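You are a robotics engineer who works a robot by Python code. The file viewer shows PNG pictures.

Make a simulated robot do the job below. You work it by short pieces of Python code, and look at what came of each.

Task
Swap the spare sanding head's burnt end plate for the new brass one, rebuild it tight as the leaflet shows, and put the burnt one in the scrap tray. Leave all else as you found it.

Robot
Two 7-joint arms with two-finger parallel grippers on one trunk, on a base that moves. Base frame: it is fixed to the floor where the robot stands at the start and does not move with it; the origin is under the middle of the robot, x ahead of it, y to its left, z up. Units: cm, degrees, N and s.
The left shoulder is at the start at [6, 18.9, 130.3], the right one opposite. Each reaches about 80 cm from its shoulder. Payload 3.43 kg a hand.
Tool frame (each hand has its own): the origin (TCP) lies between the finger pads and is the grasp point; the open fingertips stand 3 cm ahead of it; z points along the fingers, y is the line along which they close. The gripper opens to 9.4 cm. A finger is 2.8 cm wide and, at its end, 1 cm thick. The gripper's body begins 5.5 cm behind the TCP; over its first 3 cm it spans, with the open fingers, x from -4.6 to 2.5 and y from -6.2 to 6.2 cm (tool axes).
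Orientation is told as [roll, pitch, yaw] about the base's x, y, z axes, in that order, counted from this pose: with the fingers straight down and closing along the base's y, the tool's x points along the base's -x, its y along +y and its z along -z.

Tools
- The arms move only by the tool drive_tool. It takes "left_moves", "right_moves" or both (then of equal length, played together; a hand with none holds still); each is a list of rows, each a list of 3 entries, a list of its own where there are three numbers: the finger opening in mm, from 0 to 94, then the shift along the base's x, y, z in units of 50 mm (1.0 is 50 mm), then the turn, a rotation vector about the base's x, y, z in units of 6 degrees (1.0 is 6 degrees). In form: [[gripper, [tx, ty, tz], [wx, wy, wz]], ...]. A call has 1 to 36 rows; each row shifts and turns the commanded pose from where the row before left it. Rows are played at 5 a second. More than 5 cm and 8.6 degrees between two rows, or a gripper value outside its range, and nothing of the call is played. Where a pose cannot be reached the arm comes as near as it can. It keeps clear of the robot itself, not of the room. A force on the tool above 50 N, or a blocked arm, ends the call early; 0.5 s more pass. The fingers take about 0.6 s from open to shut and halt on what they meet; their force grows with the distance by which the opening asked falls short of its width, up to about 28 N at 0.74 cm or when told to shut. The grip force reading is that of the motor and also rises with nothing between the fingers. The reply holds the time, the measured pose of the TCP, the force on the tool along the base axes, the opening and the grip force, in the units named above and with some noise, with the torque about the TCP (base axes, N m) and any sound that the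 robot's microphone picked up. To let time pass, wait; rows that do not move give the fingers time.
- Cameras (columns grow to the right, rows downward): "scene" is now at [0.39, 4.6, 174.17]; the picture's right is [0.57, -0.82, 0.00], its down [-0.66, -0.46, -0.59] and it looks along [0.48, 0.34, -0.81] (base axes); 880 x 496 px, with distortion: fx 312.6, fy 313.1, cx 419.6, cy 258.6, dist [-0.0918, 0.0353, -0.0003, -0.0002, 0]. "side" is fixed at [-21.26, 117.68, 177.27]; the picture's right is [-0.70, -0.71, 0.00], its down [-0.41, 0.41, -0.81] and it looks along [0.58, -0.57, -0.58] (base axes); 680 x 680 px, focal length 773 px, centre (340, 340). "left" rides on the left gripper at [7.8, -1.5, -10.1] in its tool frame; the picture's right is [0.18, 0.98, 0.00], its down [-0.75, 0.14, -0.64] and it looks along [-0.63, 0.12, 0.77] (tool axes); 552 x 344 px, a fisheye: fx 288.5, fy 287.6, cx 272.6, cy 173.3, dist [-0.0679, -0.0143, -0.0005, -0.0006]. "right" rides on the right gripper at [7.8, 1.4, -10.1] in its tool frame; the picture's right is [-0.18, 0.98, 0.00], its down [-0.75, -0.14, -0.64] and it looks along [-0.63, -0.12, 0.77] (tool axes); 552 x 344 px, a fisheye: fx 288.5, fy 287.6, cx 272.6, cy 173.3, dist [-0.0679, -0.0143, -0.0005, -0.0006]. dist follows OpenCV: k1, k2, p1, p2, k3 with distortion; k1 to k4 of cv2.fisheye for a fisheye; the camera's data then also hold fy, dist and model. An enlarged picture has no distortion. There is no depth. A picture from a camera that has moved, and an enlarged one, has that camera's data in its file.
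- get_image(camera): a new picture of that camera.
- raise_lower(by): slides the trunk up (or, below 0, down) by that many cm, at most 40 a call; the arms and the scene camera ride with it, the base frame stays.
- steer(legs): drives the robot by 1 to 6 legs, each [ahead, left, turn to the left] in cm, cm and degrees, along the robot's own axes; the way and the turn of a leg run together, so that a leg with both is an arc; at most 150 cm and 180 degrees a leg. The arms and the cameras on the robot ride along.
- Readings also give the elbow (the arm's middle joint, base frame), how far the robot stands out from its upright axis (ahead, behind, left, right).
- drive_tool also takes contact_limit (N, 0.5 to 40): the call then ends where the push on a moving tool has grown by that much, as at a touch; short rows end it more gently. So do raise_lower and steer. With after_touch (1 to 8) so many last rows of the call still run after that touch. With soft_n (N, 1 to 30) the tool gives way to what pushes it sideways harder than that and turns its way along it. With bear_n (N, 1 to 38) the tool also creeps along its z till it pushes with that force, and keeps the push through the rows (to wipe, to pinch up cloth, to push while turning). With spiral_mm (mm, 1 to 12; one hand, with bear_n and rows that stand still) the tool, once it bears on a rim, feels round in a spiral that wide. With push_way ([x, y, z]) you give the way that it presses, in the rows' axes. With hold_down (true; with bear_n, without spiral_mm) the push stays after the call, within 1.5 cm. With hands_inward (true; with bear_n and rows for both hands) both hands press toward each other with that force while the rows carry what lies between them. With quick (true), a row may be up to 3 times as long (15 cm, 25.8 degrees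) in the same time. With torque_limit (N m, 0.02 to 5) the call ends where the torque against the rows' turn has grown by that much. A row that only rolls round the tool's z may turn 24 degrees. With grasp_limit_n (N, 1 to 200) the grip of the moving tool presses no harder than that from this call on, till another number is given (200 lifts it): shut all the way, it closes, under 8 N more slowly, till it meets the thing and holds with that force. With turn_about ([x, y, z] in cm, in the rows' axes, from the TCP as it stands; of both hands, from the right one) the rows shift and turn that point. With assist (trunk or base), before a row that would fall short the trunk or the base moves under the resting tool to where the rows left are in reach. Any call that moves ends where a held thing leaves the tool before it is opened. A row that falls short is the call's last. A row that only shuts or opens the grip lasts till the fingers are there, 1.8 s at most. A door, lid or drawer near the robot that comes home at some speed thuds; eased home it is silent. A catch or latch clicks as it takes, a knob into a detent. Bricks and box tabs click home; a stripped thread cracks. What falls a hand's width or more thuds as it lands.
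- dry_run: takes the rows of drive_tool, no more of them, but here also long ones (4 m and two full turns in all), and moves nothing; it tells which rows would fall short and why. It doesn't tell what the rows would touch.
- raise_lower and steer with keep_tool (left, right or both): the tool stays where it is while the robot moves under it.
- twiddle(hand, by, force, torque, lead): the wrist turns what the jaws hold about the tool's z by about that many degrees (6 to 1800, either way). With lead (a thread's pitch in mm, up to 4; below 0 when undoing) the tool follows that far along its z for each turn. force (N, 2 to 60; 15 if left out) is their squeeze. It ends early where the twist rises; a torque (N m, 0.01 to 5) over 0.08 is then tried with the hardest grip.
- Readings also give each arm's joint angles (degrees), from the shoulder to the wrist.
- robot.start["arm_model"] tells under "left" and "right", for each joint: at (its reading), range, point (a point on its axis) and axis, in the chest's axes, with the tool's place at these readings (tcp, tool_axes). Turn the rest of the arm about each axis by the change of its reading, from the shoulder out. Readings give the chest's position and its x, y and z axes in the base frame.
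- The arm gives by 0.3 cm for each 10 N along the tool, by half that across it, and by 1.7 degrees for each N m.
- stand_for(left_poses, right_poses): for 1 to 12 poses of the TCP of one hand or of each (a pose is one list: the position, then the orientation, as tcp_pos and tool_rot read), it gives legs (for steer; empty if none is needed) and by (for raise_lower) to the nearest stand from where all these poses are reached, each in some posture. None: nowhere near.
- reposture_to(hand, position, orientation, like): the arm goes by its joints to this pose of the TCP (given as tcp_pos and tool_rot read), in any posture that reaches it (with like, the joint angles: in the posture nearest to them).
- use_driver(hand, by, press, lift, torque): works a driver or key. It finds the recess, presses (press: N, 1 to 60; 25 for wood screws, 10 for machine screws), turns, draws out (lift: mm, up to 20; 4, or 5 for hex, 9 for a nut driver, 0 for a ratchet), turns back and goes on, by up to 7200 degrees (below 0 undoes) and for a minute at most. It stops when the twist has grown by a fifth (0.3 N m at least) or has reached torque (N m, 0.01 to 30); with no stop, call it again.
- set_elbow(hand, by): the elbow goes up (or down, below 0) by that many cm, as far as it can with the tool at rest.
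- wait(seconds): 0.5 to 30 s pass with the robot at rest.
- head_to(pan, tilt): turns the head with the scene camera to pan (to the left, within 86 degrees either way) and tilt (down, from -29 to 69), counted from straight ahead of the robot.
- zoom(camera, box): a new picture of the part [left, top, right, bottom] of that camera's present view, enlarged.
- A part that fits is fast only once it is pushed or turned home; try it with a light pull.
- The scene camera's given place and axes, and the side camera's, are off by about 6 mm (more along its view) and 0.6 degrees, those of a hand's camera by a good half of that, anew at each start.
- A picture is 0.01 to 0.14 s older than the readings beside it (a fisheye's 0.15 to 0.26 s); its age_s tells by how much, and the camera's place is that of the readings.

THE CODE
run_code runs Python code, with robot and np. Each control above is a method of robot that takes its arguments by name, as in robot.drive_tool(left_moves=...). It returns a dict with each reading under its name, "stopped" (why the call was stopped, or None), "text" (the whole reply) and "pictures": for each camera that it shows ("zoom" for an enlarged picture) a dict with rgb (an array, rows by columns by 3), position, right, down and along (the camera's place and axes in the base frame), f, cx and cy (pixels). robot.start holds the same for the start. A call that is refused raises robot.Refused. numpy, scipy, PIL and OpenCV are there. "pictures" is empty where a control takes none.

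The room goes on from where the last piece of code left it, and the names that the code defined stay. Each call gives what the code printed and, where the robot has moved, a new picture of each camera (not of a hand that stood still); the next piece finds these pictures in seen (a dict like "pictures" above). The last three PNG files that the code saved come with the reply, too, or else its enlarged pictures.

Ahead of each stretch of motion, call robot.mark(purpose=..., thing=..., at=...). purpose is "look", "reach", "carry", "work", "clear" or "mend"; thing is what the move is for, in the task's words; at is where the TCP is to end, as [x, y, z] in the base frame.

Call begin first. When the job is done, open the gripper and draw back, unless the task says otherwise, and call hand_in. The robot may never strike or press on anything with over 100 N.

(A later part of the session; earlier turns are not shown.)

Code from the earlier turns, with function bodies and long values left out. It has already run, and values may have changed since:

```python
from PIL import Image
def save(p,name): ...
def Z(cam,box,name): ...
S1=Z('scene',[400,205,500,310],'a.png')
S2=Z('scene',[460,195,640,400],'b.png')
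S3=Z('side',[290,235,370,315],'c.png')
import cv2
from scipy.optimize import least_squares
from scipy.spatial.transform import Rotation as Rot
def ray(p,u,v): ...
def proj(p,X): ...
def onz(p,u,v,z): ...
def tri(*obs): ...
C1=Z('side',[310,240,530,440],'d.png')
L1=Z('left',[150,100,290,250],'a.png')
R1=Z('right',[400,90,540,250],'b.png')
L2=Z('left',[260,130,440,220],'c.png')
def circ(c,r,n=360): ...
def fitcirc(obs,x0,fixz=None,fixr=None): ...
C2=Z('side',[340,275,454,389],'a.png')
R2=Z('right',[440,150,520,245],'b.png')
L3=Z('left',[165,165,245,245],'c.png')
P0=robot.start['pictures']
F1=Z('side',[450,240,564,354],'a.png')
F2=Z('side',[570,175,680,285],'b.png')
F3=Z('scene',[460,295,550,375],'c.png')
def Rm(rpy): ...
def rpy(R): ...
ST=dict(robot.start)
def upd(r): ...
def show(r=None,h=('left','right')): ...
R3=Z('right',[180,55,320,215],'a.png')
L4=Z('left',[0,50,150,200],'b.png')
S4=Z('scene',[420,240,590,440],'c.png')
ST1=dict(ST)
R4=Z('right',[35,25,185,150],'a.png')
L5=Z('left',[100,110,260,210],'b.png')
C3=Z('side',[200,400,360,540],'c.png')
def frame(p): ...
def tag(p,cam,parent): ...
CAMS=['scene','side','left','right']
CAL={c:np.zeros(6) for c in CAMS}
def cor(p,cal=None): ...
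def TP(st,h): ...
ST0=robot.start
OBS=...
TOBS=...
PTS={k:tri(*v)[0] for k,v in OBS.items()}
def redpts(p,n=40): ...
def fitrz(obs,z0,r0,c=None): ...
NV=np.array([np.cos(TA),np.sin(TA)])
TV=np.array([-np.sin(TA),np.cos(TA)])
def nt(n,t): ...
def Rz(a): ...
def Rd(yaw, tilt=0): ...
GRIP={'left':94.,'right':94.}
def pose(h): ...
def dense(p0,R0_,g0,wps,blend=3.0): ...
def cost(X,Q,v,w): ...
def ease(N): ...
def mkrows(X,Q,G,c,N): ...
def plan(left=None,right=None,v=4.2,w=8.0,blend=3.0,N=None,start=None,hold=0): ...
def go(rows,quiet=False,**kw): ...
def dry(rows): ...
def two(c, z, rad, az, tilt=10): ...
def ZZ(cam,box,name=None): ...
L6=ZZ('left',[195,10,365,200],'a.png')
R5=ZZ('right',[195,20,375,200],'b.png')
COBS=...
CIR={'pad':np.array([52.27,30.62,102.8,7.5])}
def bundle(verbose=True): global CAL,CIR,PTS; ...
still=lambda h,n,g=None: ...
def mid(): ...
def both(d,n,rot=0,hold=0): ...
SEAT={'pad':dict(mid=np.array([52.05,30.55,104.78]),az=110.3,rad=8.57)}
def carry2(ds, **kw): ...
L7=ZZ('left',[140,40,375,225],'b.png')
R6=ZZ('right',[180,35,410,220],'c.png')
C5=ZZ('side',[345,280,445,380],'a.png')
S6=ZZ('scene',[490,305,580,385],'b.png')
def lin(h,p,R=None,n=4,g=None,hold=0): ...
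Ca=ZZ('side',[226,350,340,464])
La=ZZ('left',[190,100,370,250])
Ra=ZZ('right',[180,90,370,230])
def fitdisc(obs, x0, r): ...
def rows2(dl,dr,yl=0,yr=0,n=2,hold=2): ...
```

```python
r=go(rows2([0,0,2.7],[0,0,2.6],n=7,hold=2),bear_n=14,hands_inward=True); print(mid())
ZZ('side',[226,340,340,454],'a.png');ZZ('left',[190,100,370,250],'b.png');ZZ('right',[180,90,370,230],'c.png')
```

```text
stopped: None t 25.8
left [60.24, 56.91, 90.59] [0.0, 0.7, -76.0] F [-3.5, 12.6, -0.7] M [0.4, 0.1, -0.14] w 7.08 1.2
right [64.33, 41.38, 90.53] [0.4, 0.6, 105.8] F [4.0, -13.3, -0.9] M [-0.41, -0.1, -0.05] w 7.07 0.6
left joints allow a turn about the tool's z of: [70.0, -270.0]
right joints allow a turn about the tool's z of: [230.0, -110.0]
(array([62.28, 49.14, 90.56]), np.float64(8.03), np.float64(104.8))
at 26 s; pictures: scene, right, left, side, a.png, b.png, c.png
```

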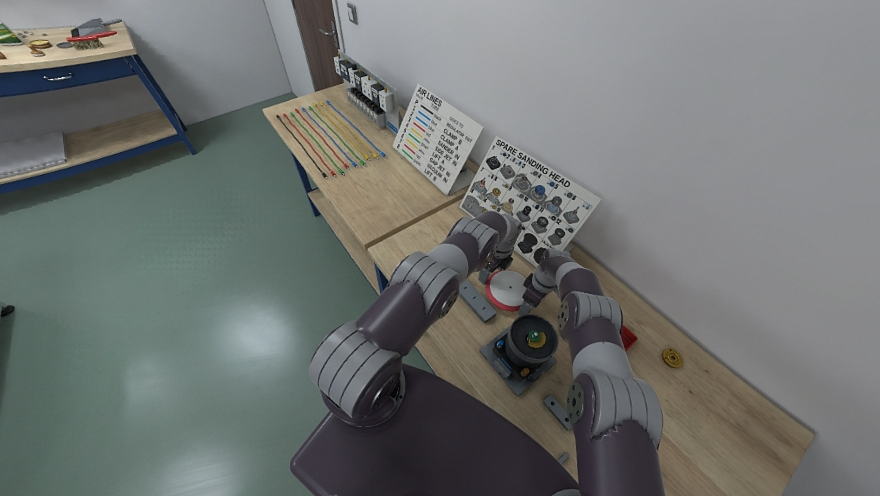

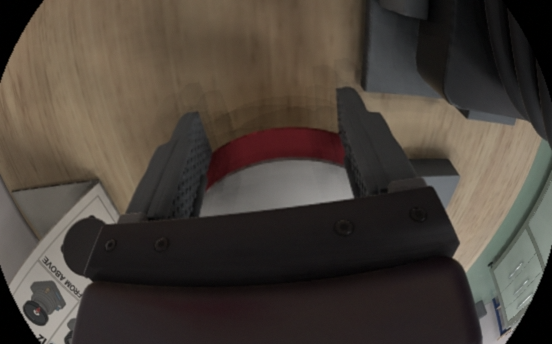

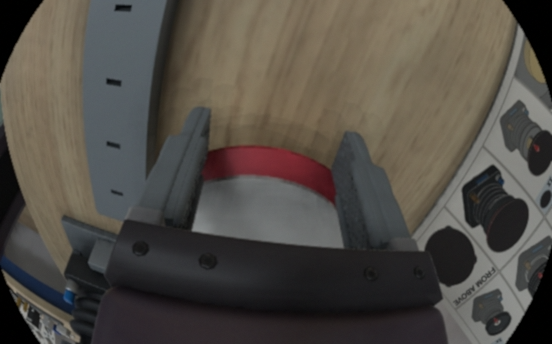

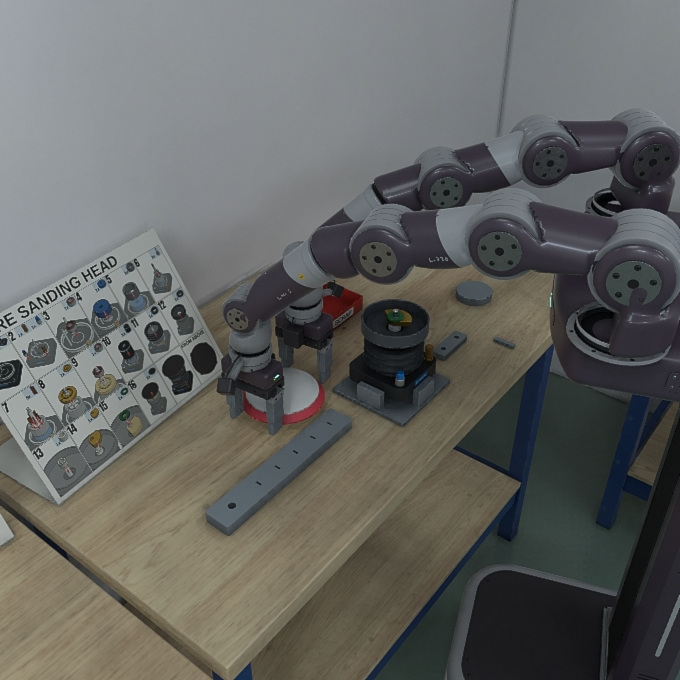

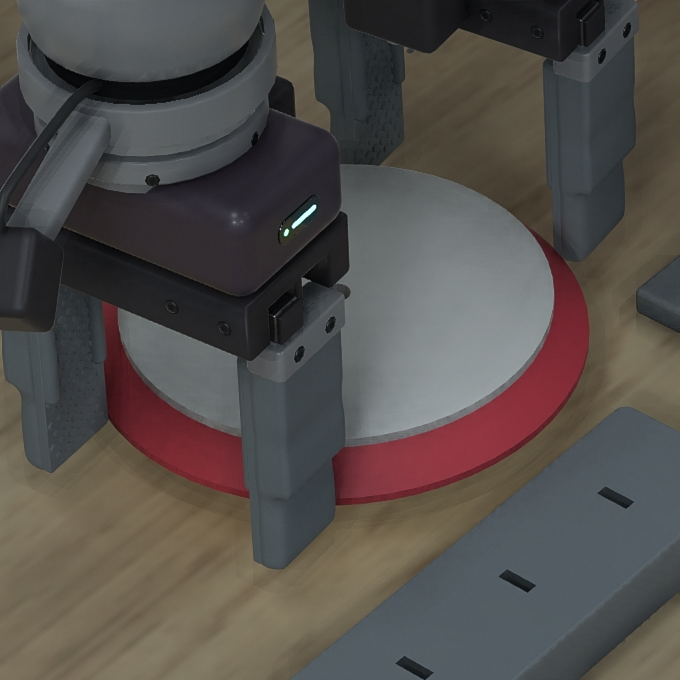

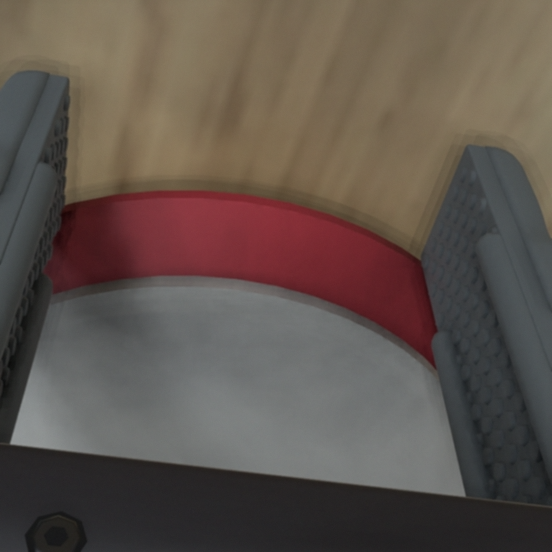

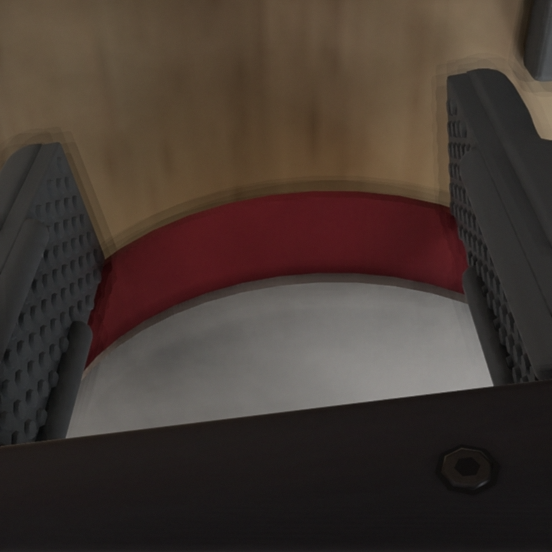

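```python
def tont(X): return np.array([X[0]*NV[0]+X[1]*NV[1],X[0]*TV[0]+X[1]*TV[1]])
def off(n,t,z): m=mid()[0]; return np.r_[nt(n,t)-m[:2],z-m[2]]
robot.mark(purpose='mend',thing='sanding pad',at=np.r_[nt(43.7,42.5),88].round(1).tolist())
rows=carry2([off(62,46,90.8),off(57,49,90.8)],v=0.75,blend=2); dry(rows)
r=go(rows,bear_n=14,hands_inward=True); print(mid())
q=proj(cor(P0['side']),[np.r_[nt(39.2,50),85.15]])[0]; print(q)
E=ZZ('side',[int(q[0])-60,int(q[1])-60,int(q[0])+60,int(q[1])+60])
im=E['rgb'].copy()
for n_,col in((39.2,(255,0,0)),):
    for t_ in np.arange(40,62,2.):
        u,v=proj(cor(E),[np.r_[nt(n_,t_),85.15]])[0]; cv2.circle(im,(int(u),int(v)),2,col,-1)
Image.fromarray(im).save('a.png')
```

```text
20 rows: every row is in reach
stopped: None t 30.3
left [48.41, 63.33, 90.98] [0.4, 0.6, -76.1] F [-4.6, 13.9, -0.5] M [0.41, 0.02, 0.0] w 7.1 1.8
right [52.52, 47.88, 90.76] [0.6, 1.2, 105.8] F [5.1, -13.2, -0.9] M [-0.38, 0.0, -0.16] w 7.1 2.1
left joints allow a turn about the tool's z of: [50.0, -280.0]
right joints allow a turn about the tool's z of: [210.0, -130.0]
(array([50.46, 55.6 , 90.87]), np.float64(7.99), np.float64(104.9))
[382.47598347 510.88277932]
at 30 s; pictures: scene, right, left, side, a.png
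```

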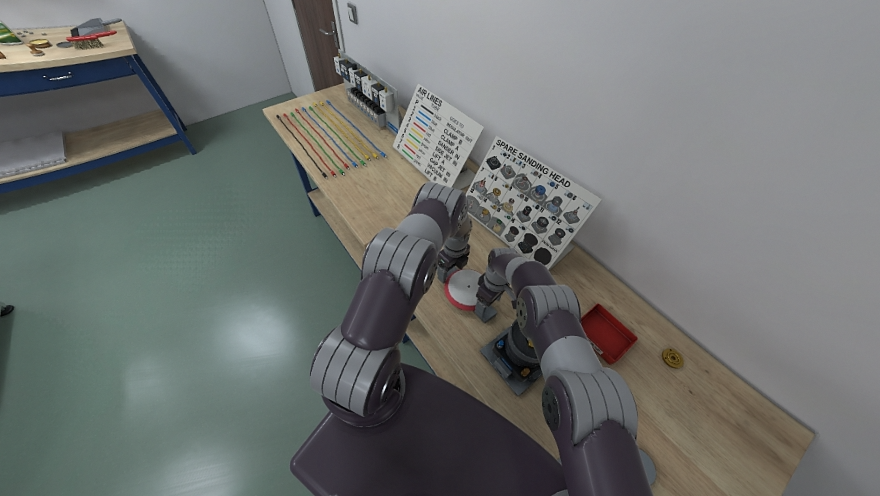

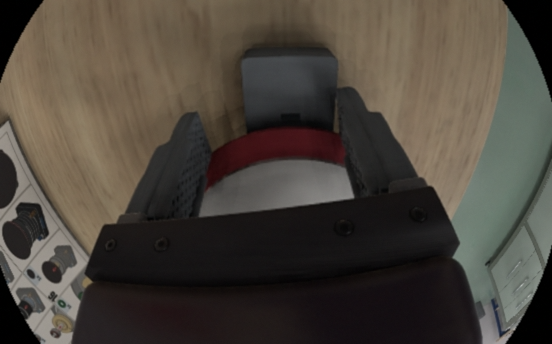

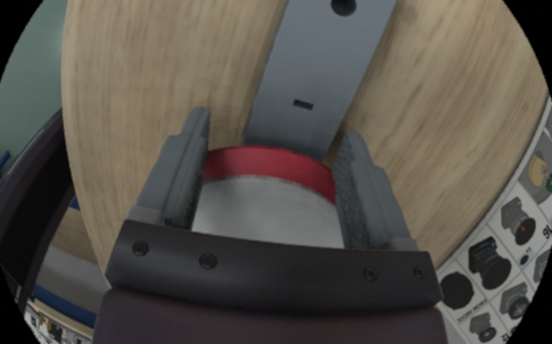

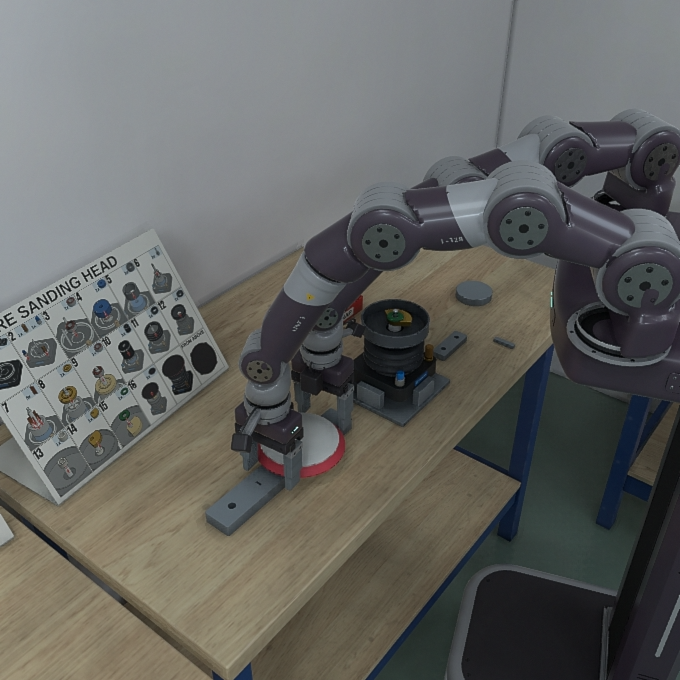

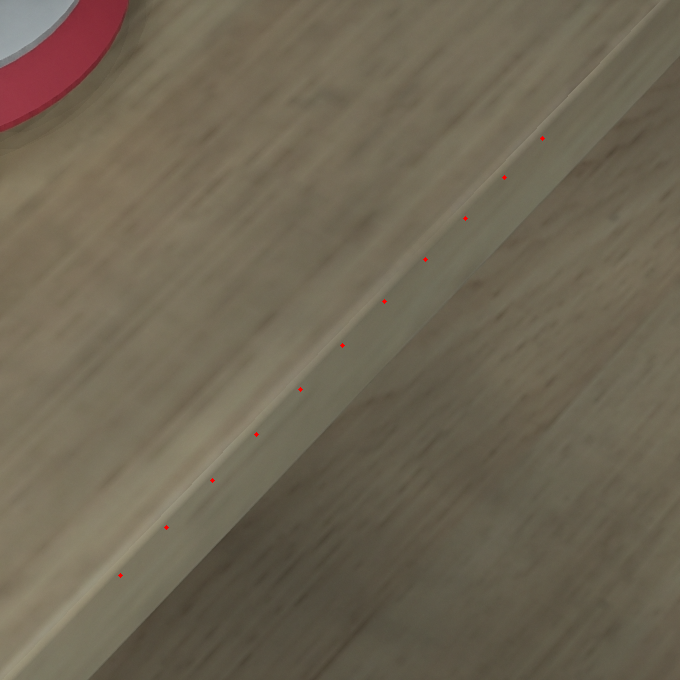

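```python
rows=carry2([off(44.5,50,90.7),off(43.3,50,88.35)],v=0.8,blend=1.5); dry(rows)
r=go(rows,bear_n=14,hands_inward=True); print(mid())
if mid()[1]>7.7:
    r=go(rows2([0,0,87.98-pose('left')[0][2]],[0,0,88.03-pose('right')[0][2]],n=2,hold=1),bear_n=12,hands_inward=True); print(mid(),tont(mid()[0]))
```

```text
20 rows: every row is in reach
stopped: None t 34.8
left [34.93, 62.7, 88.46] [0.5, 0.7, -76.4] F [-6.8, 13.2, 0.1] M [0.37, 0.05, -0.15] w 7.12 1.8
right [38.86, 47.21, 88.26] [0.3, 1.4, 105.6] F [6.2, -12.4, -0.8] M [-0.43, -0.04, -0.29] w 7.11 3.0
left joints allow a turn about the tool's z of: [40.0, -300.0]
right joints allow a turn about the tool's z of: [200.0, -140.0]
(array([36.89, 54.96, 88.36]), np.float64(7.99), np.float64(104.2))
stopped: None t 35.5
left [34.91, 62.8, 87.87] [0.4, 0.6, -76.4] F [-5.8, 10.5, 0.7] M [0.37, -0.02, -0.16] w 7.12 2.6
right [38.91, 47.24, 88.22] [0.3, 1.2, 105.6] F [5.8, -10.9, -1.1] M [-0.36, -0.02, -0.26] w 7.11 2.4
left joints allow a turn about the tool's z of: [40.0, -300.0]
right joints allow a turn about the tool's z of: [200.0, -140.0]
(array([36.91, 55.02, 88.04]), np.float64(8.03), np.float64(104.4)) [43.42752508 50.03597272]
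at 36 s; pictures: scene, right, left, side
```

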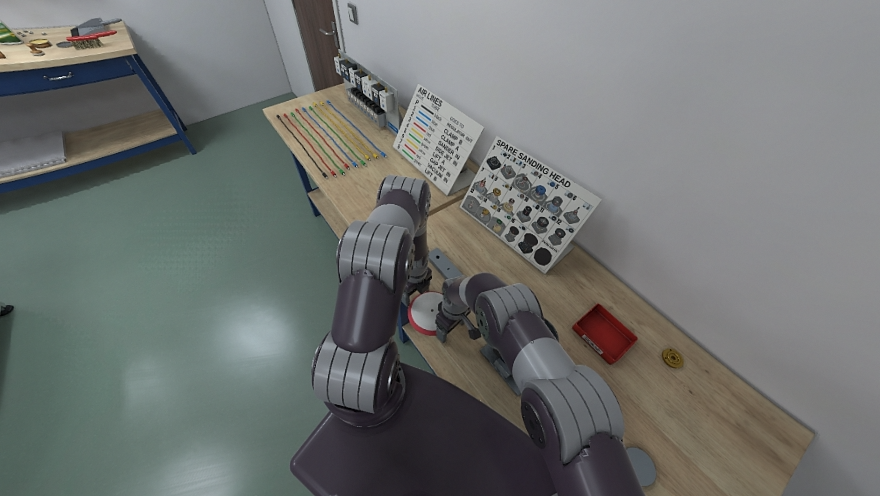

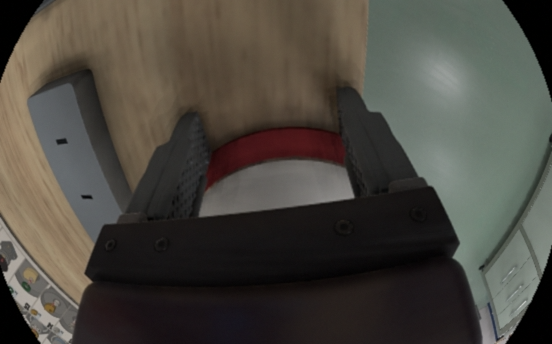

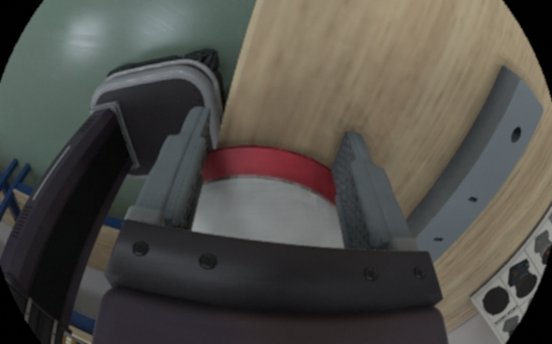

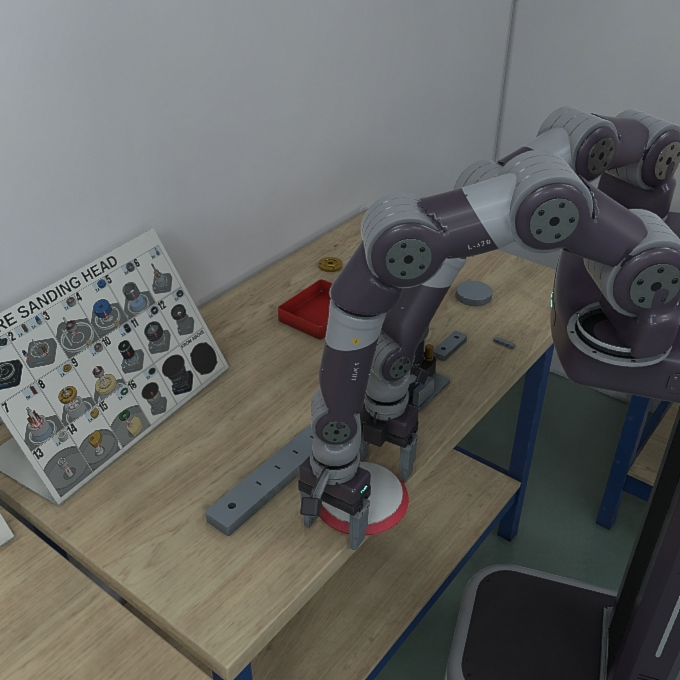

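```python
AX=np.array([52.24,30.54])
print('washer top',fitcirc([(cor(C5),[(286,247),(300,224),(385,224),(400,247),(380,270),(343,276),(305,269)]),(cor(S6),[(393,182),(403,160),(425,153),(452,166),(466,194),(458,215),(437,223),(407,210)])],[52.2,30.5,101.4,1.5]))
for nme,a,b in (('cwA',(273,208),(489,169)),('cwB',(448,281),(394,243))):
    print(nme,tri((cor(C5),*a),(cor(S6),*b)))
for z in (100.9,101.0,101.1):
    print(z,[np.round(onz(cor(S6),u,v,z)[:2]-AX,2).tolist() for u,v in [(489,169),(497,205),(480,245),(440,260),(394,243),(398,205),(455,167)]])
print([np.round(onz(cor(C5),u,v,101.0)[:2]-AX,2).tolist() for u,v in [(273,208),(330,198),(420,222),(454,265),(448,281),(325,283),(290,255)]])
def zat(p,u,v,xy):
    o,d=ray(cor(p),u,v); s=((np.array(xy)-o[:2])@d[:2])/(d[:2]@d[:2]); return (o+s*d).round(2)
toC=(P0['side']['position'][:2]-AX); toC/=np.linalg.norm(toC)
print('washer bottom',zat(C5,343,286,AX+toC*1.5),'top',zat(C5,343,276,AX+toC*1.5))
print('spacer bottom',zat(C5,339,351,AX+toC*1.1))
cb=tri((cor(C5),448,281),(cor(S6),394,243))[0]; print('cw bottom',zat(C5,446,314,cb[:2]))
print('shroud floor hole',fitrz([(C5,[(278,323),(300,348),(340,357),(385,345),(399,327)]),(S6,[(374,200),(380,182),(380,222)])],98.6,1.6))
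print('shroud inner top',fitrz([(C5,[(121,255),(150,196),(235,151),(340,137),(455,156),(562,262),(445,371),(340,381),(235,364)])],100.85,5.7))
```

```text
washer top (array([ 52.2 ,  30.52, 101.19,   1.49]), 0.026)
cwA (array([ 55.13,  30.03, 100.78]), [0.03, 0.03])
cwB (array([ 49.54,  29.42, 100.8 ]), [0.01, 0.01])
100.9 [[2.85, -0.52], [2.08, -1.88], [0.3, -2.86], [-1.57, -2.58], [-2.76, -1.14], [-1.55, 0.05], [1.65, 0.22]]
101.0 [[2.79, -0.54], [2.02, -1.9], [0.25, -2.87], [-1.62, -2.59], [-2.81, -1.15], [-1.6, 0.03], [1.59, 0.2]]
101.1 [[2.74, -0.55], [1.96, -1.91], [0.19, -2.89], [-1.67, -2.6], [-2.86, -1.17], [-1.66, 0.02], [1.54, 0.19]]
[[2.62, -0.25], [1.88, -1.66], [-0.55, -2.47], [-2.5, -1.56], [-2.87, -0.89], [-0.7, 1.41], [0.81, 1.09]]
washer bottom [ 51.21  31.63 100.91] top [ 51.22  31.64 101.22]
spacer bottom [51.48 31.34 98.6 ]
cw bottom [49.55 29.42 99.78]
shroud floor hole (array([98.77,  1.61]), 0.021)
shroud inner top (array([100.86,   5.71]), 0.05)
at 36 s; pictures: none, as the robot has not moved
```

```python
YAW=7.1; RV=Rd(YAW)
e=np.array([np.cos(np.radians(104.4)),np.sin(np.radians(104.4)),0])
robot.mark(purpose='clear',thing='sanding pad',at=(pose('right')[0]-e*0.9).round(1).tolist())
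r=go(rows2(e*0.8,-e*0.8,n=2,hold=0),quiet=True)
pl,pr=pose('left')[0],pose('right')[0]
robot.mark(purpose='reach',thing='green washer',at=[*AX,105.6])
rows=plan(left=[(pl+e*0.7+[0,0,5],),(np.r_[nt(60,46),108],Rd(-83),70)],
          right=[(pr-e*0.7+[0,0,5],),(np.r_[nt(47,36),108.5],Rd(65),55),(np.r_[AX,108.5],Rd(15),42),(np.r_[AX,105.6],RV,42)])
dry(rows); r=go(rows)
W1=ZZ('right',[200,70,360,220],'a.png'); W2=ZZ('side',[345,265,445,365],'b.png'); W3=ZZ('scene',[380,270,480,350],'c.png')
```

```text
15 rows: every row is in reach
stopped: None t 41.2
left [54.18, 52.96, 107.97] [0.0, 0.2, -83.0] F [-0.4, -0.1, 0.2] M [-0.01, 0.03, -0.04] w 7.03 0.1
right [52.65, 30.75, 105.53] [0.0, 0.0, 7.1] F [0.0, -0.2, -0.9] M [0.0, -0.01, 0.01] w 4.28 0.0
left joints allow a turn about the tool's z of: [60.0, -280.0]
right joints allow a turn about the tool's z of: [120.0, -210.0]
at 41 s; pictures: scene, right, left, side, a.png, b.png, c.png
```

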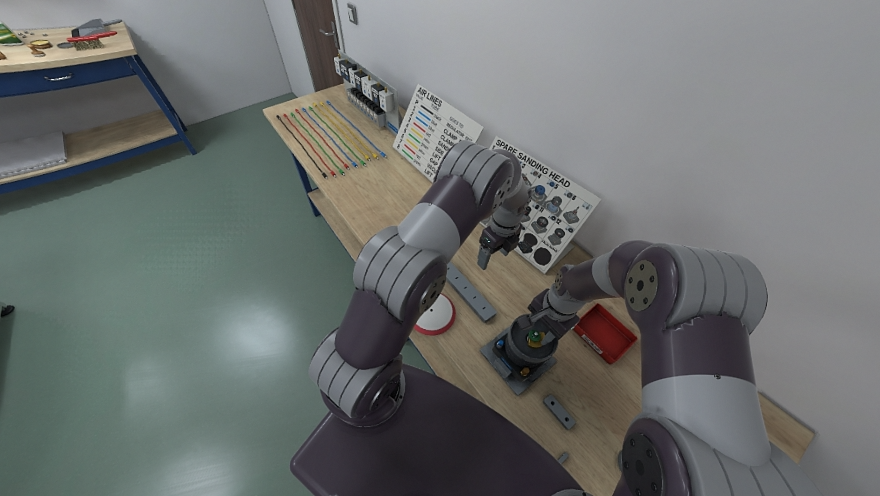

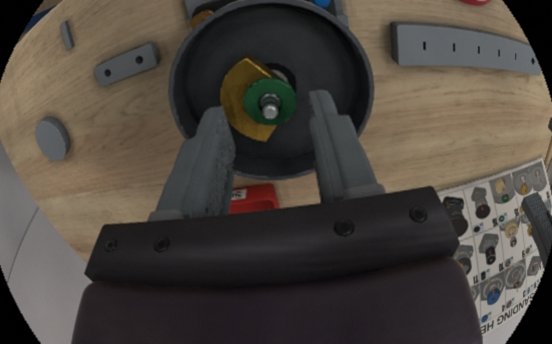

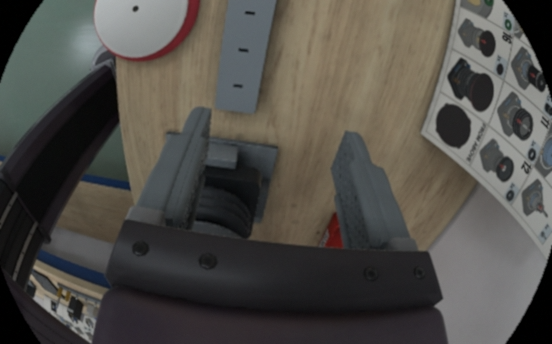

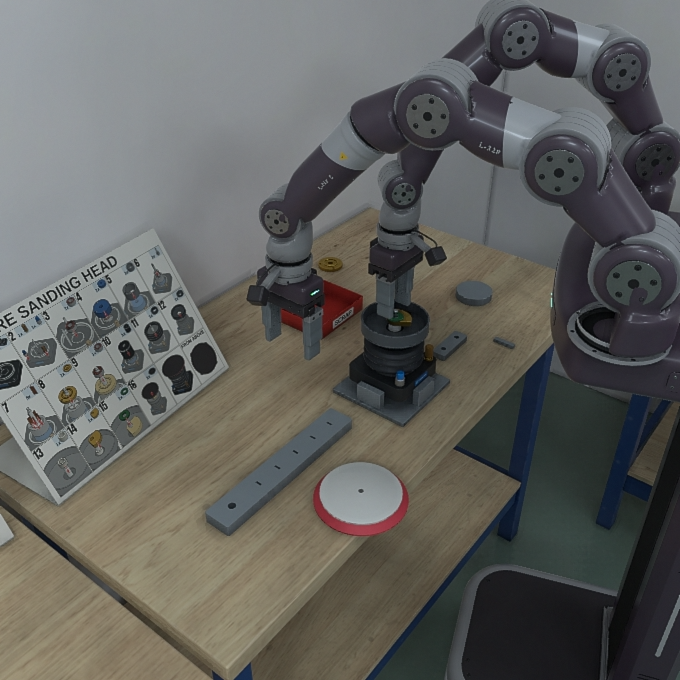

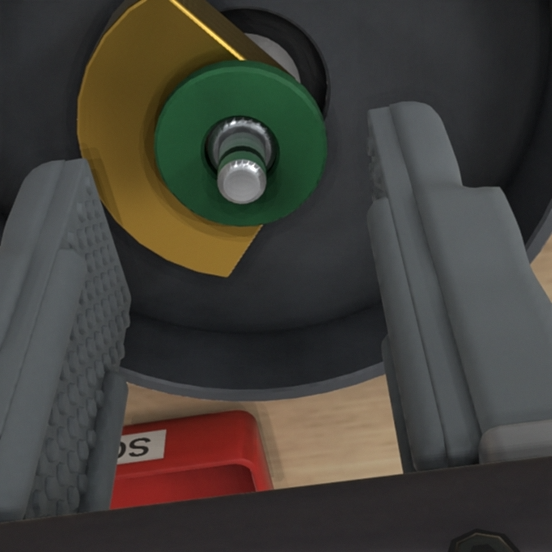

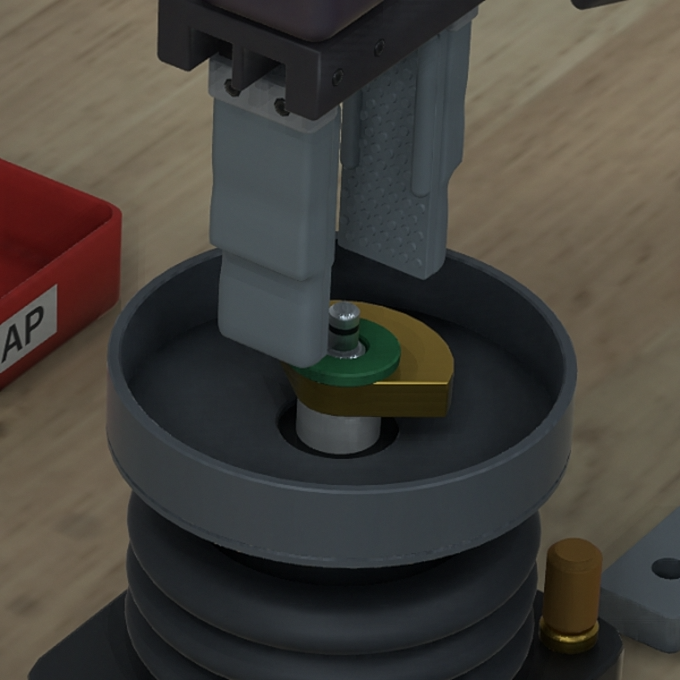

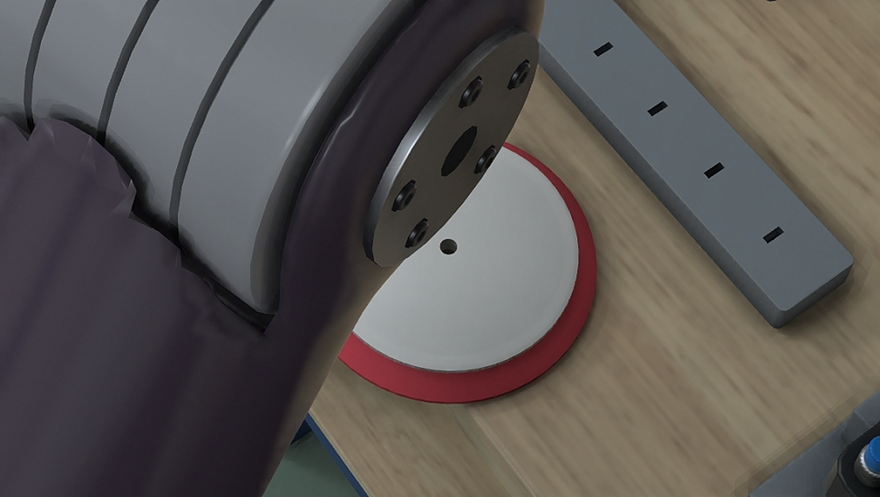

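```python
stW=dict(ST)
OBS['tip']+=[(W1,241,185),(W2,344,309)]
OBS['s1']+=[(W3,773,234.5)]; OBS['s2']+=[(W3,713.5,170)]; OBS['s3']+=[(W3,657,108)]; OBS['s4']+=[(W3,603,49)]
COBS['washer']=[(C5,[(286,247),(300,224),(385,224),(400,247),(380,270),(343,276),(305,269)]),(S6,[(393,182),(403,160),(425,153),(452,166),(466,194),(458,215),(437,223),(407,210)]),(W1,[(156,150),(175,98),(240,68),(300,88),(326,145),(300,203),(243,226),(180,203)])]
CIR['washer']=np.array([52.2,30.5,101.2,1.5])
w=4.24/2
TOBS+=[(W1,368,110,stW,'right',[1.3,w,3]),(W1,83,160,stW,'right',[1.3,-w,3]),(W1,131,313,stW,'right',[-1.3,-w,3]),(W2,340,246,stW,'right',[-1.3,-w,3]),(W2,426,279,stW,'right',[1.3,-w,3])]
s=bundle(2)
for p,u,v,st,h,X in TOBS:
    t,R=TP(st,h); o,d=ray(cor(p),u,v); o=R.T@(o-t); d=R.T@d; k=1 if p['cam']=='side' else 2
    print(p['cam'],X,(o+d*(X[k]-o[k])/d[k]).round(2))
```

```text
rms 0.7122126636683918 [(('tool', 'right', 'right'), np.float64(3.9)), (('prior', 'left'), np.float64(-3.0)), (('tool', 'right', 'right'), np.float64(3.0)), (('cornerL', 1, 'side'), np.float64(3.0)), (('cornerBR', 1, 'scene'), np.float64(2.9)), (('prior', 'left'), np.float64(-2.7))]
scene [ 0.01 -0.16 -0.34 -0.23  0.45  0.09] [0.25 0.24 0.12 0.14 0.14 0.09]
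side [0.12 0.32 0.41 0.07 0.2  0.19] [0.26 0.26 0.23 0.12 0.11 0.09]
left [ 0.13 -0.62 -0.32 -0.38 -0.69  0.01] [0.08 0.09 0.11 0.11 0.11 0.1 ]
right [ 0.14  0.47 -0.03  0.02  0.02 -0.27] [0.06 0.08 0.09 0.12 0.09 0.07]
blue [46.89 34.78 93.73] [0.06 0.05 0.1 ]
brass [48.1  25.43 94.11] [0.08 0.06 0.11]
cornerL [43.25 37.52 85.67] [0.06 0.06 0.14]
cornerR [45.29 21.83 85.76] [0.08 0.07 0.14]
s1 [51.54 47.7  87.16] [0.07 0.06 0.11]
s2 [50.97 52.15 87.18] [0.07 0.06 0.11]
s3 [50.4  56.63 87.17] [0.08 0.07 0.12]
s4 [49.84 61.08 87.16] [0.08 0.08 0.13]
s5 [49.23 65.59 87.2 ] [0.09 0.09 0.13]
hole [48.43 71.54 87.28] [0.13 0.09 0.18]
h1 [52.05 15.54 86.4 ] [0.11 0.09 0.16]
h2 [52.61 10.61 86.48] [0.13 0.13 0.2 ]
plate [92.91  7.   85.88] [0.27 0.22 0.25]
cornerBL [58.97 39.47 85.7 ] [0.19 0.15 0.29]
cornerBR [60.99 23.71 85.67] [0.1  0.08 0.26]
padhole [62.21 49.19 86.86] [0.06 0.07 0.1 ]
tip [ 52.17  30.6  102.35] [0.07 0.06 0.1 ]
pad [ 52.22  30.66 103.08   7.46] [0.05 0.05 0.08 0.03]
back [62.22 49.17 86.67  6.54] [0.06 0.06 0.09 0.03]
shroud [ 52.16  30.57 100.84   6.08] [0.1  0.08 0.11 0.04]
washer [ 52.14  30.6  101.19   1.48] [0.08 0.06 0.1  0.03]
side [-1.3, -4.7, 3] [-1.41 -4.7   3.02]
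side [1.3, -4.7, 3] [ 1.32 -4.7   2.96]
side [-1.3, -4.7, 3] [-1.36 -4.7   3.12]
side [1.3, -4.7, 3] [ 1.4  -4.7   3.03]
right [1.3, 2.12, 3] [1.52 2.07 3.  ]
right [1.3, -2.12, 3] [ 1.5  -2.45  3.  ]
right [-1.3, -2.12, 3] [-1.53 -2.49  3.  ]
side [-1.3, -2.12, 3] [-1.08 -2.12  2.89]
side [1.3, -2.12, 3] [ 1.62 -2.12  2.85]
at 41 s; pictures: none, as the robot has not moved
```

```python
for p in (S1,S2,F3,C1,C2,C3,S3,F1,F2,L1,L2,L3,R1,R2): p['st']=dict(ST0)
for p in (R3,R4,L4,L5,S4): p['st']=ST1
# fingertip corner sightings: (picture,u,v,hand,sign x,sign y)
FOBS=[(F1,385,437,'left',-1,-1),(F1,481,480,'left',1,-1),(F2,265,461,'right',-1,-1),(F2,355,492,'right',1,-1),
(W1,368,110,'right',1,1),(W1,83,160,'right',1,-1),(W1,131,313,'right',-1,-1),(W2,340,246,'right',-1,-1),(W2,426,279,'right',1,-1),
(R5,378,252,'right',1,1),(R5,57,309,'right',1,-1),(R5,98,418,'right',-1,-1),(R6,326,222,'right',1,1),(R6,78,265,'right',1,-1),(R6,108,349,'right',-1,-1),
(L6,124,326,'left',1,-1),(L6,413,377,'left',1,1),(L7,213,252,'left',1,-1),(L7,447,293,'left',1,1),(L7,418,368,'left',-1,1),
(La,69,78,'left',1,-1),(La,468,146,'left',1,1),(La,421,256,'left',-1,1),(Ra,447,74,'right',1,1),(Ra,57,143,'right',1,-1),(Ra,104,256,'right',-1,-1),
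(L1,184,37,'left',1,-1),(L2,287,166,'left',1,1),(L2,239,266,'left',-1,1),(R3,47,226,'right',1,-1),(R3,106,362,'right',-1,-1),(L5,341,123,'left',1,-1)]
FP=np.array([1.4,0.1,3.0]); NU={}
def key(p,h=None): return (h or p['cam'],round(p['st']['clock'],1))
def cor(p,cal=None,nu=None):
    c=(cal or CAL)[p['cam']]; F=p['F']; q=dict(p)
    Q=F@Rot.from_rotvec(np.radians(c[3:])).as_matrix()@np.linalg.inv(F)
    q['position']=np.array(p['position'])+F@c[:3]
    if nu is not None and 'st' in p and key(p) in nu: q['position']=q['position']+nu[key(p)]
    for a in('right','down','along'): q[a]=Q@p[a]
    return q
def bundle(verbose=1):
    global CAL,PTS,CIR,FP,NU
    names=list(OBS); cn=list(COBS)
    for k in names:
        if k not in PTS: PTS[k]=tri(*[(cor(p),u,v) for p,u,v in OBS[k]])[0]
    ks=sorted({key(o[0]) for d in (OBS,COBS) for v in d.values() for o in v if o[0]['cam']!='side'}|{key(o[0],o[3]) for o in FOBS if o[0]['cam'] in('side','scene')})
    o=24+3*len(names); o2=o+4*len(cn); o3=o2+3*len(ks)
    def un(x): return {c:x[6*i:6*i+6] for i,c in enumerate(CAMS)},{k:x[24+3*i:27+3*i] for i,k in enumerate(names)},{k:x[o+4*i:o+4*i+4] for i,k in enumerate(cn)},{k:x[o2+3*i:o2+3*i+3] for i,k in enumerate(ks)},x[o3:]
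    lab=[]
    def res(x):
        cal,pts,cir,nu,fp=un(x); out=[]; cache={}; lab.clear()
        def C(p):
            if id(p) not in cache: cache[id(p)]=cor(p,cal,nu)
            return cache[id(p)]
        for k in names:
            for j,(p,u,v) in enumerate(OBS[k]):
                q=C(p); d=np.linalg.norm(pts[k]-q['position']); s=np.hypot(1.2,np.hypot(0.04,0.0015*d*(p['cam']!='side'))*q['f']/d)
                out+=list((proj(q,pts[k])[0]-[u,v])/s); lab.extend([(k,j,p['cam'])]*2)
        for k in cn:
            for j,(p,pp) in enumerate(COBS[k]):
                q=C(p)
                for u,v in pp:
                    X=onz(q,u,v,cir[k][2]); out.append((np.linalg.norm(X[:2]-cir[k][:2])-cir[k][3])/(0.04*np.sqrt(len(pp)))); lab.append((k,j,p['cam']))
        for j,(p,u,v,h,sx,sy) in enumerate(FOBS):
            t,R=TP(p['st'],h); q=C(p); W=t+nu.get(key(p,h),0)+R@np.array([sx*fp[0],sy*(p['st'][h+'_grip_width']/2+fp[1]),fp[2]]); d=np.linalg.norm(W-q['position']); s=np.hypot(1.5,0.05*q['f']/d)
            out+=list((proj(q,W)[0]-[u,v])/s); lab.extend([('tool',j,p['cam'])]*2)
        for c in CAMS:
            s=0.6 if c in('scene','side') else 0.35
            out+=list(cal[c][:3]/(s*np.array([.8,.8,1.2])))+list(cal[c][3:]/(s*.8)); lab.extend([('prior',c)]*6)
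        for k in ks: out+=list(nu[k]/0.15); lab.extend([k]*3)
        out+=list((fp-[1.4,0.1,3.0])/[.1,.1,.05]); lab.extend(['fp']*3)
        return np.array(out)
    x0=np.concatenate([CAL[c] for c in CAMS]+[PTS[k] for k in names]+[CIR[k] for k in cn]+[NU.get(k,np.zeros(3)) for k in ks]+[FP])
    s=least_squares(res,x0,loss='soft_l1',max_nfev=25); CAL,PTS,CIR,NU,FP=un(s.x)
    sd_=np.sqrt(np.diag(np.linalg.inv(s.jac.T@s.jac)))
    if verbose:
        print('rms',np.sqrt(np.mean(s.fun**2)),[(lab[i],round(float(s.fun[i]),1)) for i in np.argsort(-np.abs(s.fun))[:6]],'fp',FP.round(2))
        for i,c in enumerate(CAMS): print(c,np.round(CAL[c],2),np.round(sd_[6*i:6*i+6],2))
        if verbose>1:
            for i,k in enumerate(names): print(k,np.round(PTS[k],2),np.round(sd_[24+3*i:27+3*i],2))
            for k in ks: print(k,NU[k].round(2))
        for i,k in enumerate(cn): print(k,np.round(CIR[k],2),np.round(sd_[o+4*i:o+4*i+4],2))
    return s
import time; t0=time.time(); s=bundle(2); print(time.time()-t0)
```

```text
rms 0.7516055918326346 [(('tool', 30, 'right'), -5.5), (('tool', 29, 'right'), -4.7), (('tool', 6, 'right'), -4.1), (('tool', 4, 'right'), 3.0), (('tool', 31, 'left'), 2.9), (('prior', 'left'), -2.8)] fp [1.37 0.12 3.  ]
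scene [ 0.04 -0.01 -0.38 -0.13  0.4   0.12] [0.29 0.28 0.27 0.16 0.17 0.16]
side [ 0.27  0.01  0.26 -0.06  0.15  0.2 ] [0.34 0.29 0.33 0.13 0.15 0.12]
left [-0.11 -0.78 -0.46 -0.49 -0.42 -0.04] [0.05 0.06 0.13 0.15 0.15 0.12]
right [ 0.19  0.49  0.06 -0.09  0.05 -0.29] [0.05 0.07 0.13 0.17 0.15 0.13]
blue [46.84 34.78 93.77] [0.09 0.08 0.12]
brass [48.05 25.46 94.15] [0.1  0.1  0.14]
cornerL [43.22 37.53 85.79] [0.1  0.08 0.17]
cornerR [45.24 21.9  85.79] [0.1  0.1  0.15]
s1 [51.47 47.75 87.24] [0.11 0.09 0.14]
s2 [50.91 52.2  87.24] [0.11 0.09 0.14]
s3 [50.34 56.68 87.24] [0.12 0.1  0.15]
s4 [49.78 61.12 87.22] [0.13 0.11 0.15]
s5 [49.18 65.6  87.26] [0.13 0.11 0.15]
hole [48.44 71.53 87.27] [0.17 0.13 0.21]
h1 [51.96 15.62 86.43] [0.16 0.15 0.21]
h2 [52.56 10.67 86.46] [0.18 0.19 0.24]
plate [92.83  7.1  85.86] [0.36 0.3  0.32]
cornerBL [59.01 39.45 85.65] [0.2  0.17 0.29]
cornerBR [60.94 23.81 85.84] [0.17 0.14 0.38]
padhole [62.12 49.26 86.81] [0.11 0.11 0.15]
tip [ 52.13  30.62 102.41] [0.1  0.1  0.12]
('left', 0.0) [0.02 0.04 0.06]
('left', 2.3) [ 0.01 -0.06  0.03]
('left', 6.6) [ 0.19 -0.09  0.03]
('left', 13.5) [0.08 0.08 0.02]
('right', 0.0) [-0.08  0.13 -0.01]
('right', 2.3) [-0.11 -0.11 -0.12]
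('right', 6.6) [ 0.09  0.09 -0.03]
('right', 13.5) [-0.03 -0.01 -0.06]
('right', 41.2) [-0.12 -0.04  0.04]
('scene', 0.0) [-0.03 -0.01 -0.06]
('scene', 2.3) [-0.04 -0.01  0.01]
('scene', 6.6) [ 0.02  0.   -0.  ]
('scene', 13.5) [0.03 0.02 0.06]
('scene', 41.2) [0.   0.01 0.01]
pad [ 52.13  30.67 103.15   7.45] [0.09 0.08 0.11 0.03]
back [62.17 49.25 86.68  6.55] [0.1  0.09 0.13 0.03]
shroud [ 52.11  30.6  100.9    6.07] [0.11 0.1  0.12 0.04]
washer [ 52.1   30.62 101.24   1.48] [0.1  0.09 0.12 0.02]
8.95389437675476
at 41 s; pictures: none, as the robot has not moved
```

```python
AX=np.array([52.14,30.61])
robot.mark(purpose='reach',thing='green washer',at=[*AX,103.9])
p0=pose('right')[0]
rows=lin('right',np.r_[AX+[.08,.03],104.3],RV,2,g=38)+[[38,[0,0,-0.15/5],[0,0,0]]]*4
r=go(dict(right_moves=rows),contact_limit=3)
W4=ZZ('right',[200,70,360,220],'a.png'); W5=ZZ('side',[345,265,445,365],'b.png')
```

```text
stopped: stopped in row 6 (right hand): the force on the tool changed by as much as was asked; the commanded pose now lies on the row's line, as far along as the tool got t 43.2
right [52.09, 30.61, 103.81] [0.0, 0.0, 7.1] F [0.0, -0.4, -0.2] M [0.01, 0.02, 0.01] w 3.76 0.0
right joints allow a turn about the tool's z of: [120.0, -210.0]
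stopped in row 6 (right hand): the force on the tool changed by as much as was asked; the commanded pose now lies on the row's line, as far along as the tool got
at 43 s; pictures: scene, right, side, a.png, b.png
```

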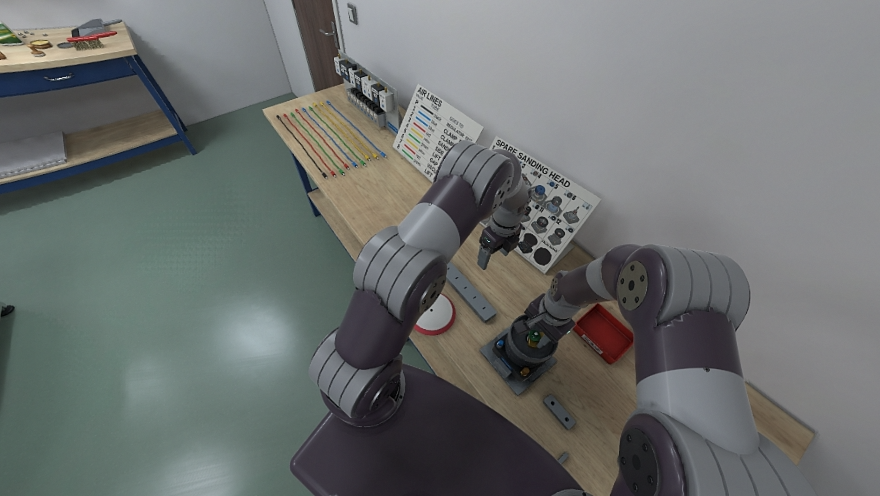

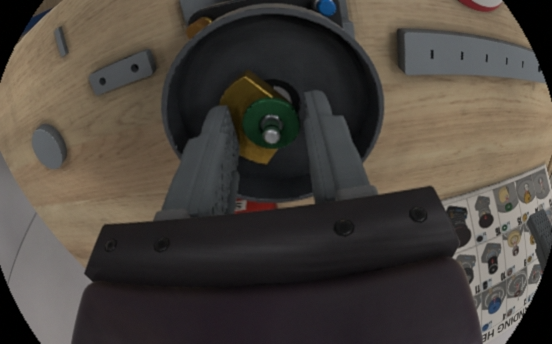

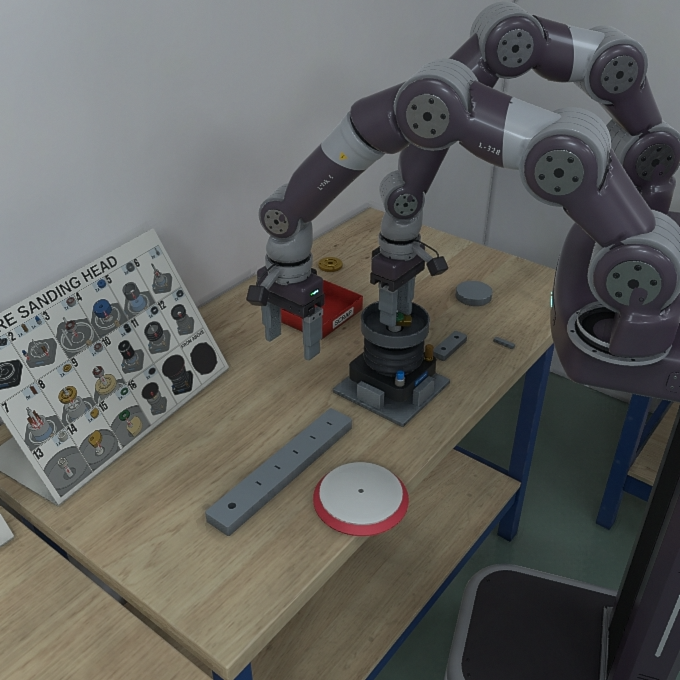

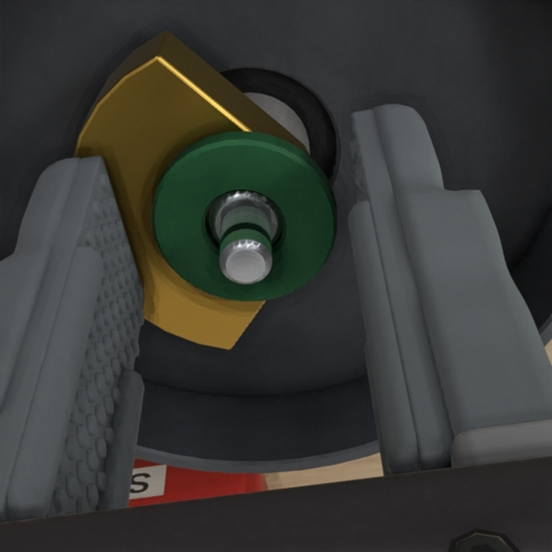

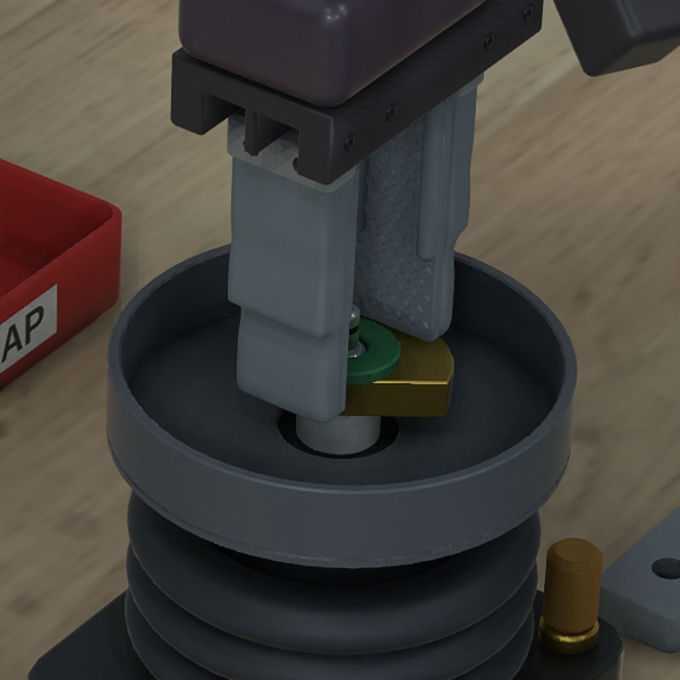

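```python
def up(h,dz,n,g=None,hold=0): return [[GRIP[h] if g is None else g,[0,0,dz/5/n],[0,0,0]] for _ in range(n)]+still(h,hold,g)
r=go(dict(right_moves=up('right',0.05,1)+still('right',2,0)),grasp_limit_n=18)
SEAT['washer']=dict(p=pose('right')[0],R=pose('right')[1],w=ST['right_grip_width'])
SEAT['washer']['pic']=ZZ('right',[200,70,360,220],'a.png')
robot.mark(purpose='carry',thing='green washer',at=np.r_[nt(46,8.5),88.05].round(1).tolist())
r=go(dict(right_moves=up('right',0.6,2)+up('right',1.8,3)),contact_limit=20)
ZZ('side',[345,265,445,365],'b.png')
```

```text
stopped: None t 44.5
right [52.16, 30.75, 103.98] [0.3, -0.1, 7.2] F [0.2, 0.9, 1.0] M [0.01, -0.02, 0.0] w 2.87 16.2
right joints allow a turn about the tool's z of: [120.0, -210.0]
stopped: None t 46.1
right [51.83, 30.57, 106.17] [0.3, -0.1, 7.2] F [0.9, 0.1, 0.8] M [0.01, -0.01, -0.01] w 2.87 16.6
right joints allow a turn about the tool's z of: [120.0, -210.0]
at 46 s; pictures: scene, right, side, a.png, b.png
```

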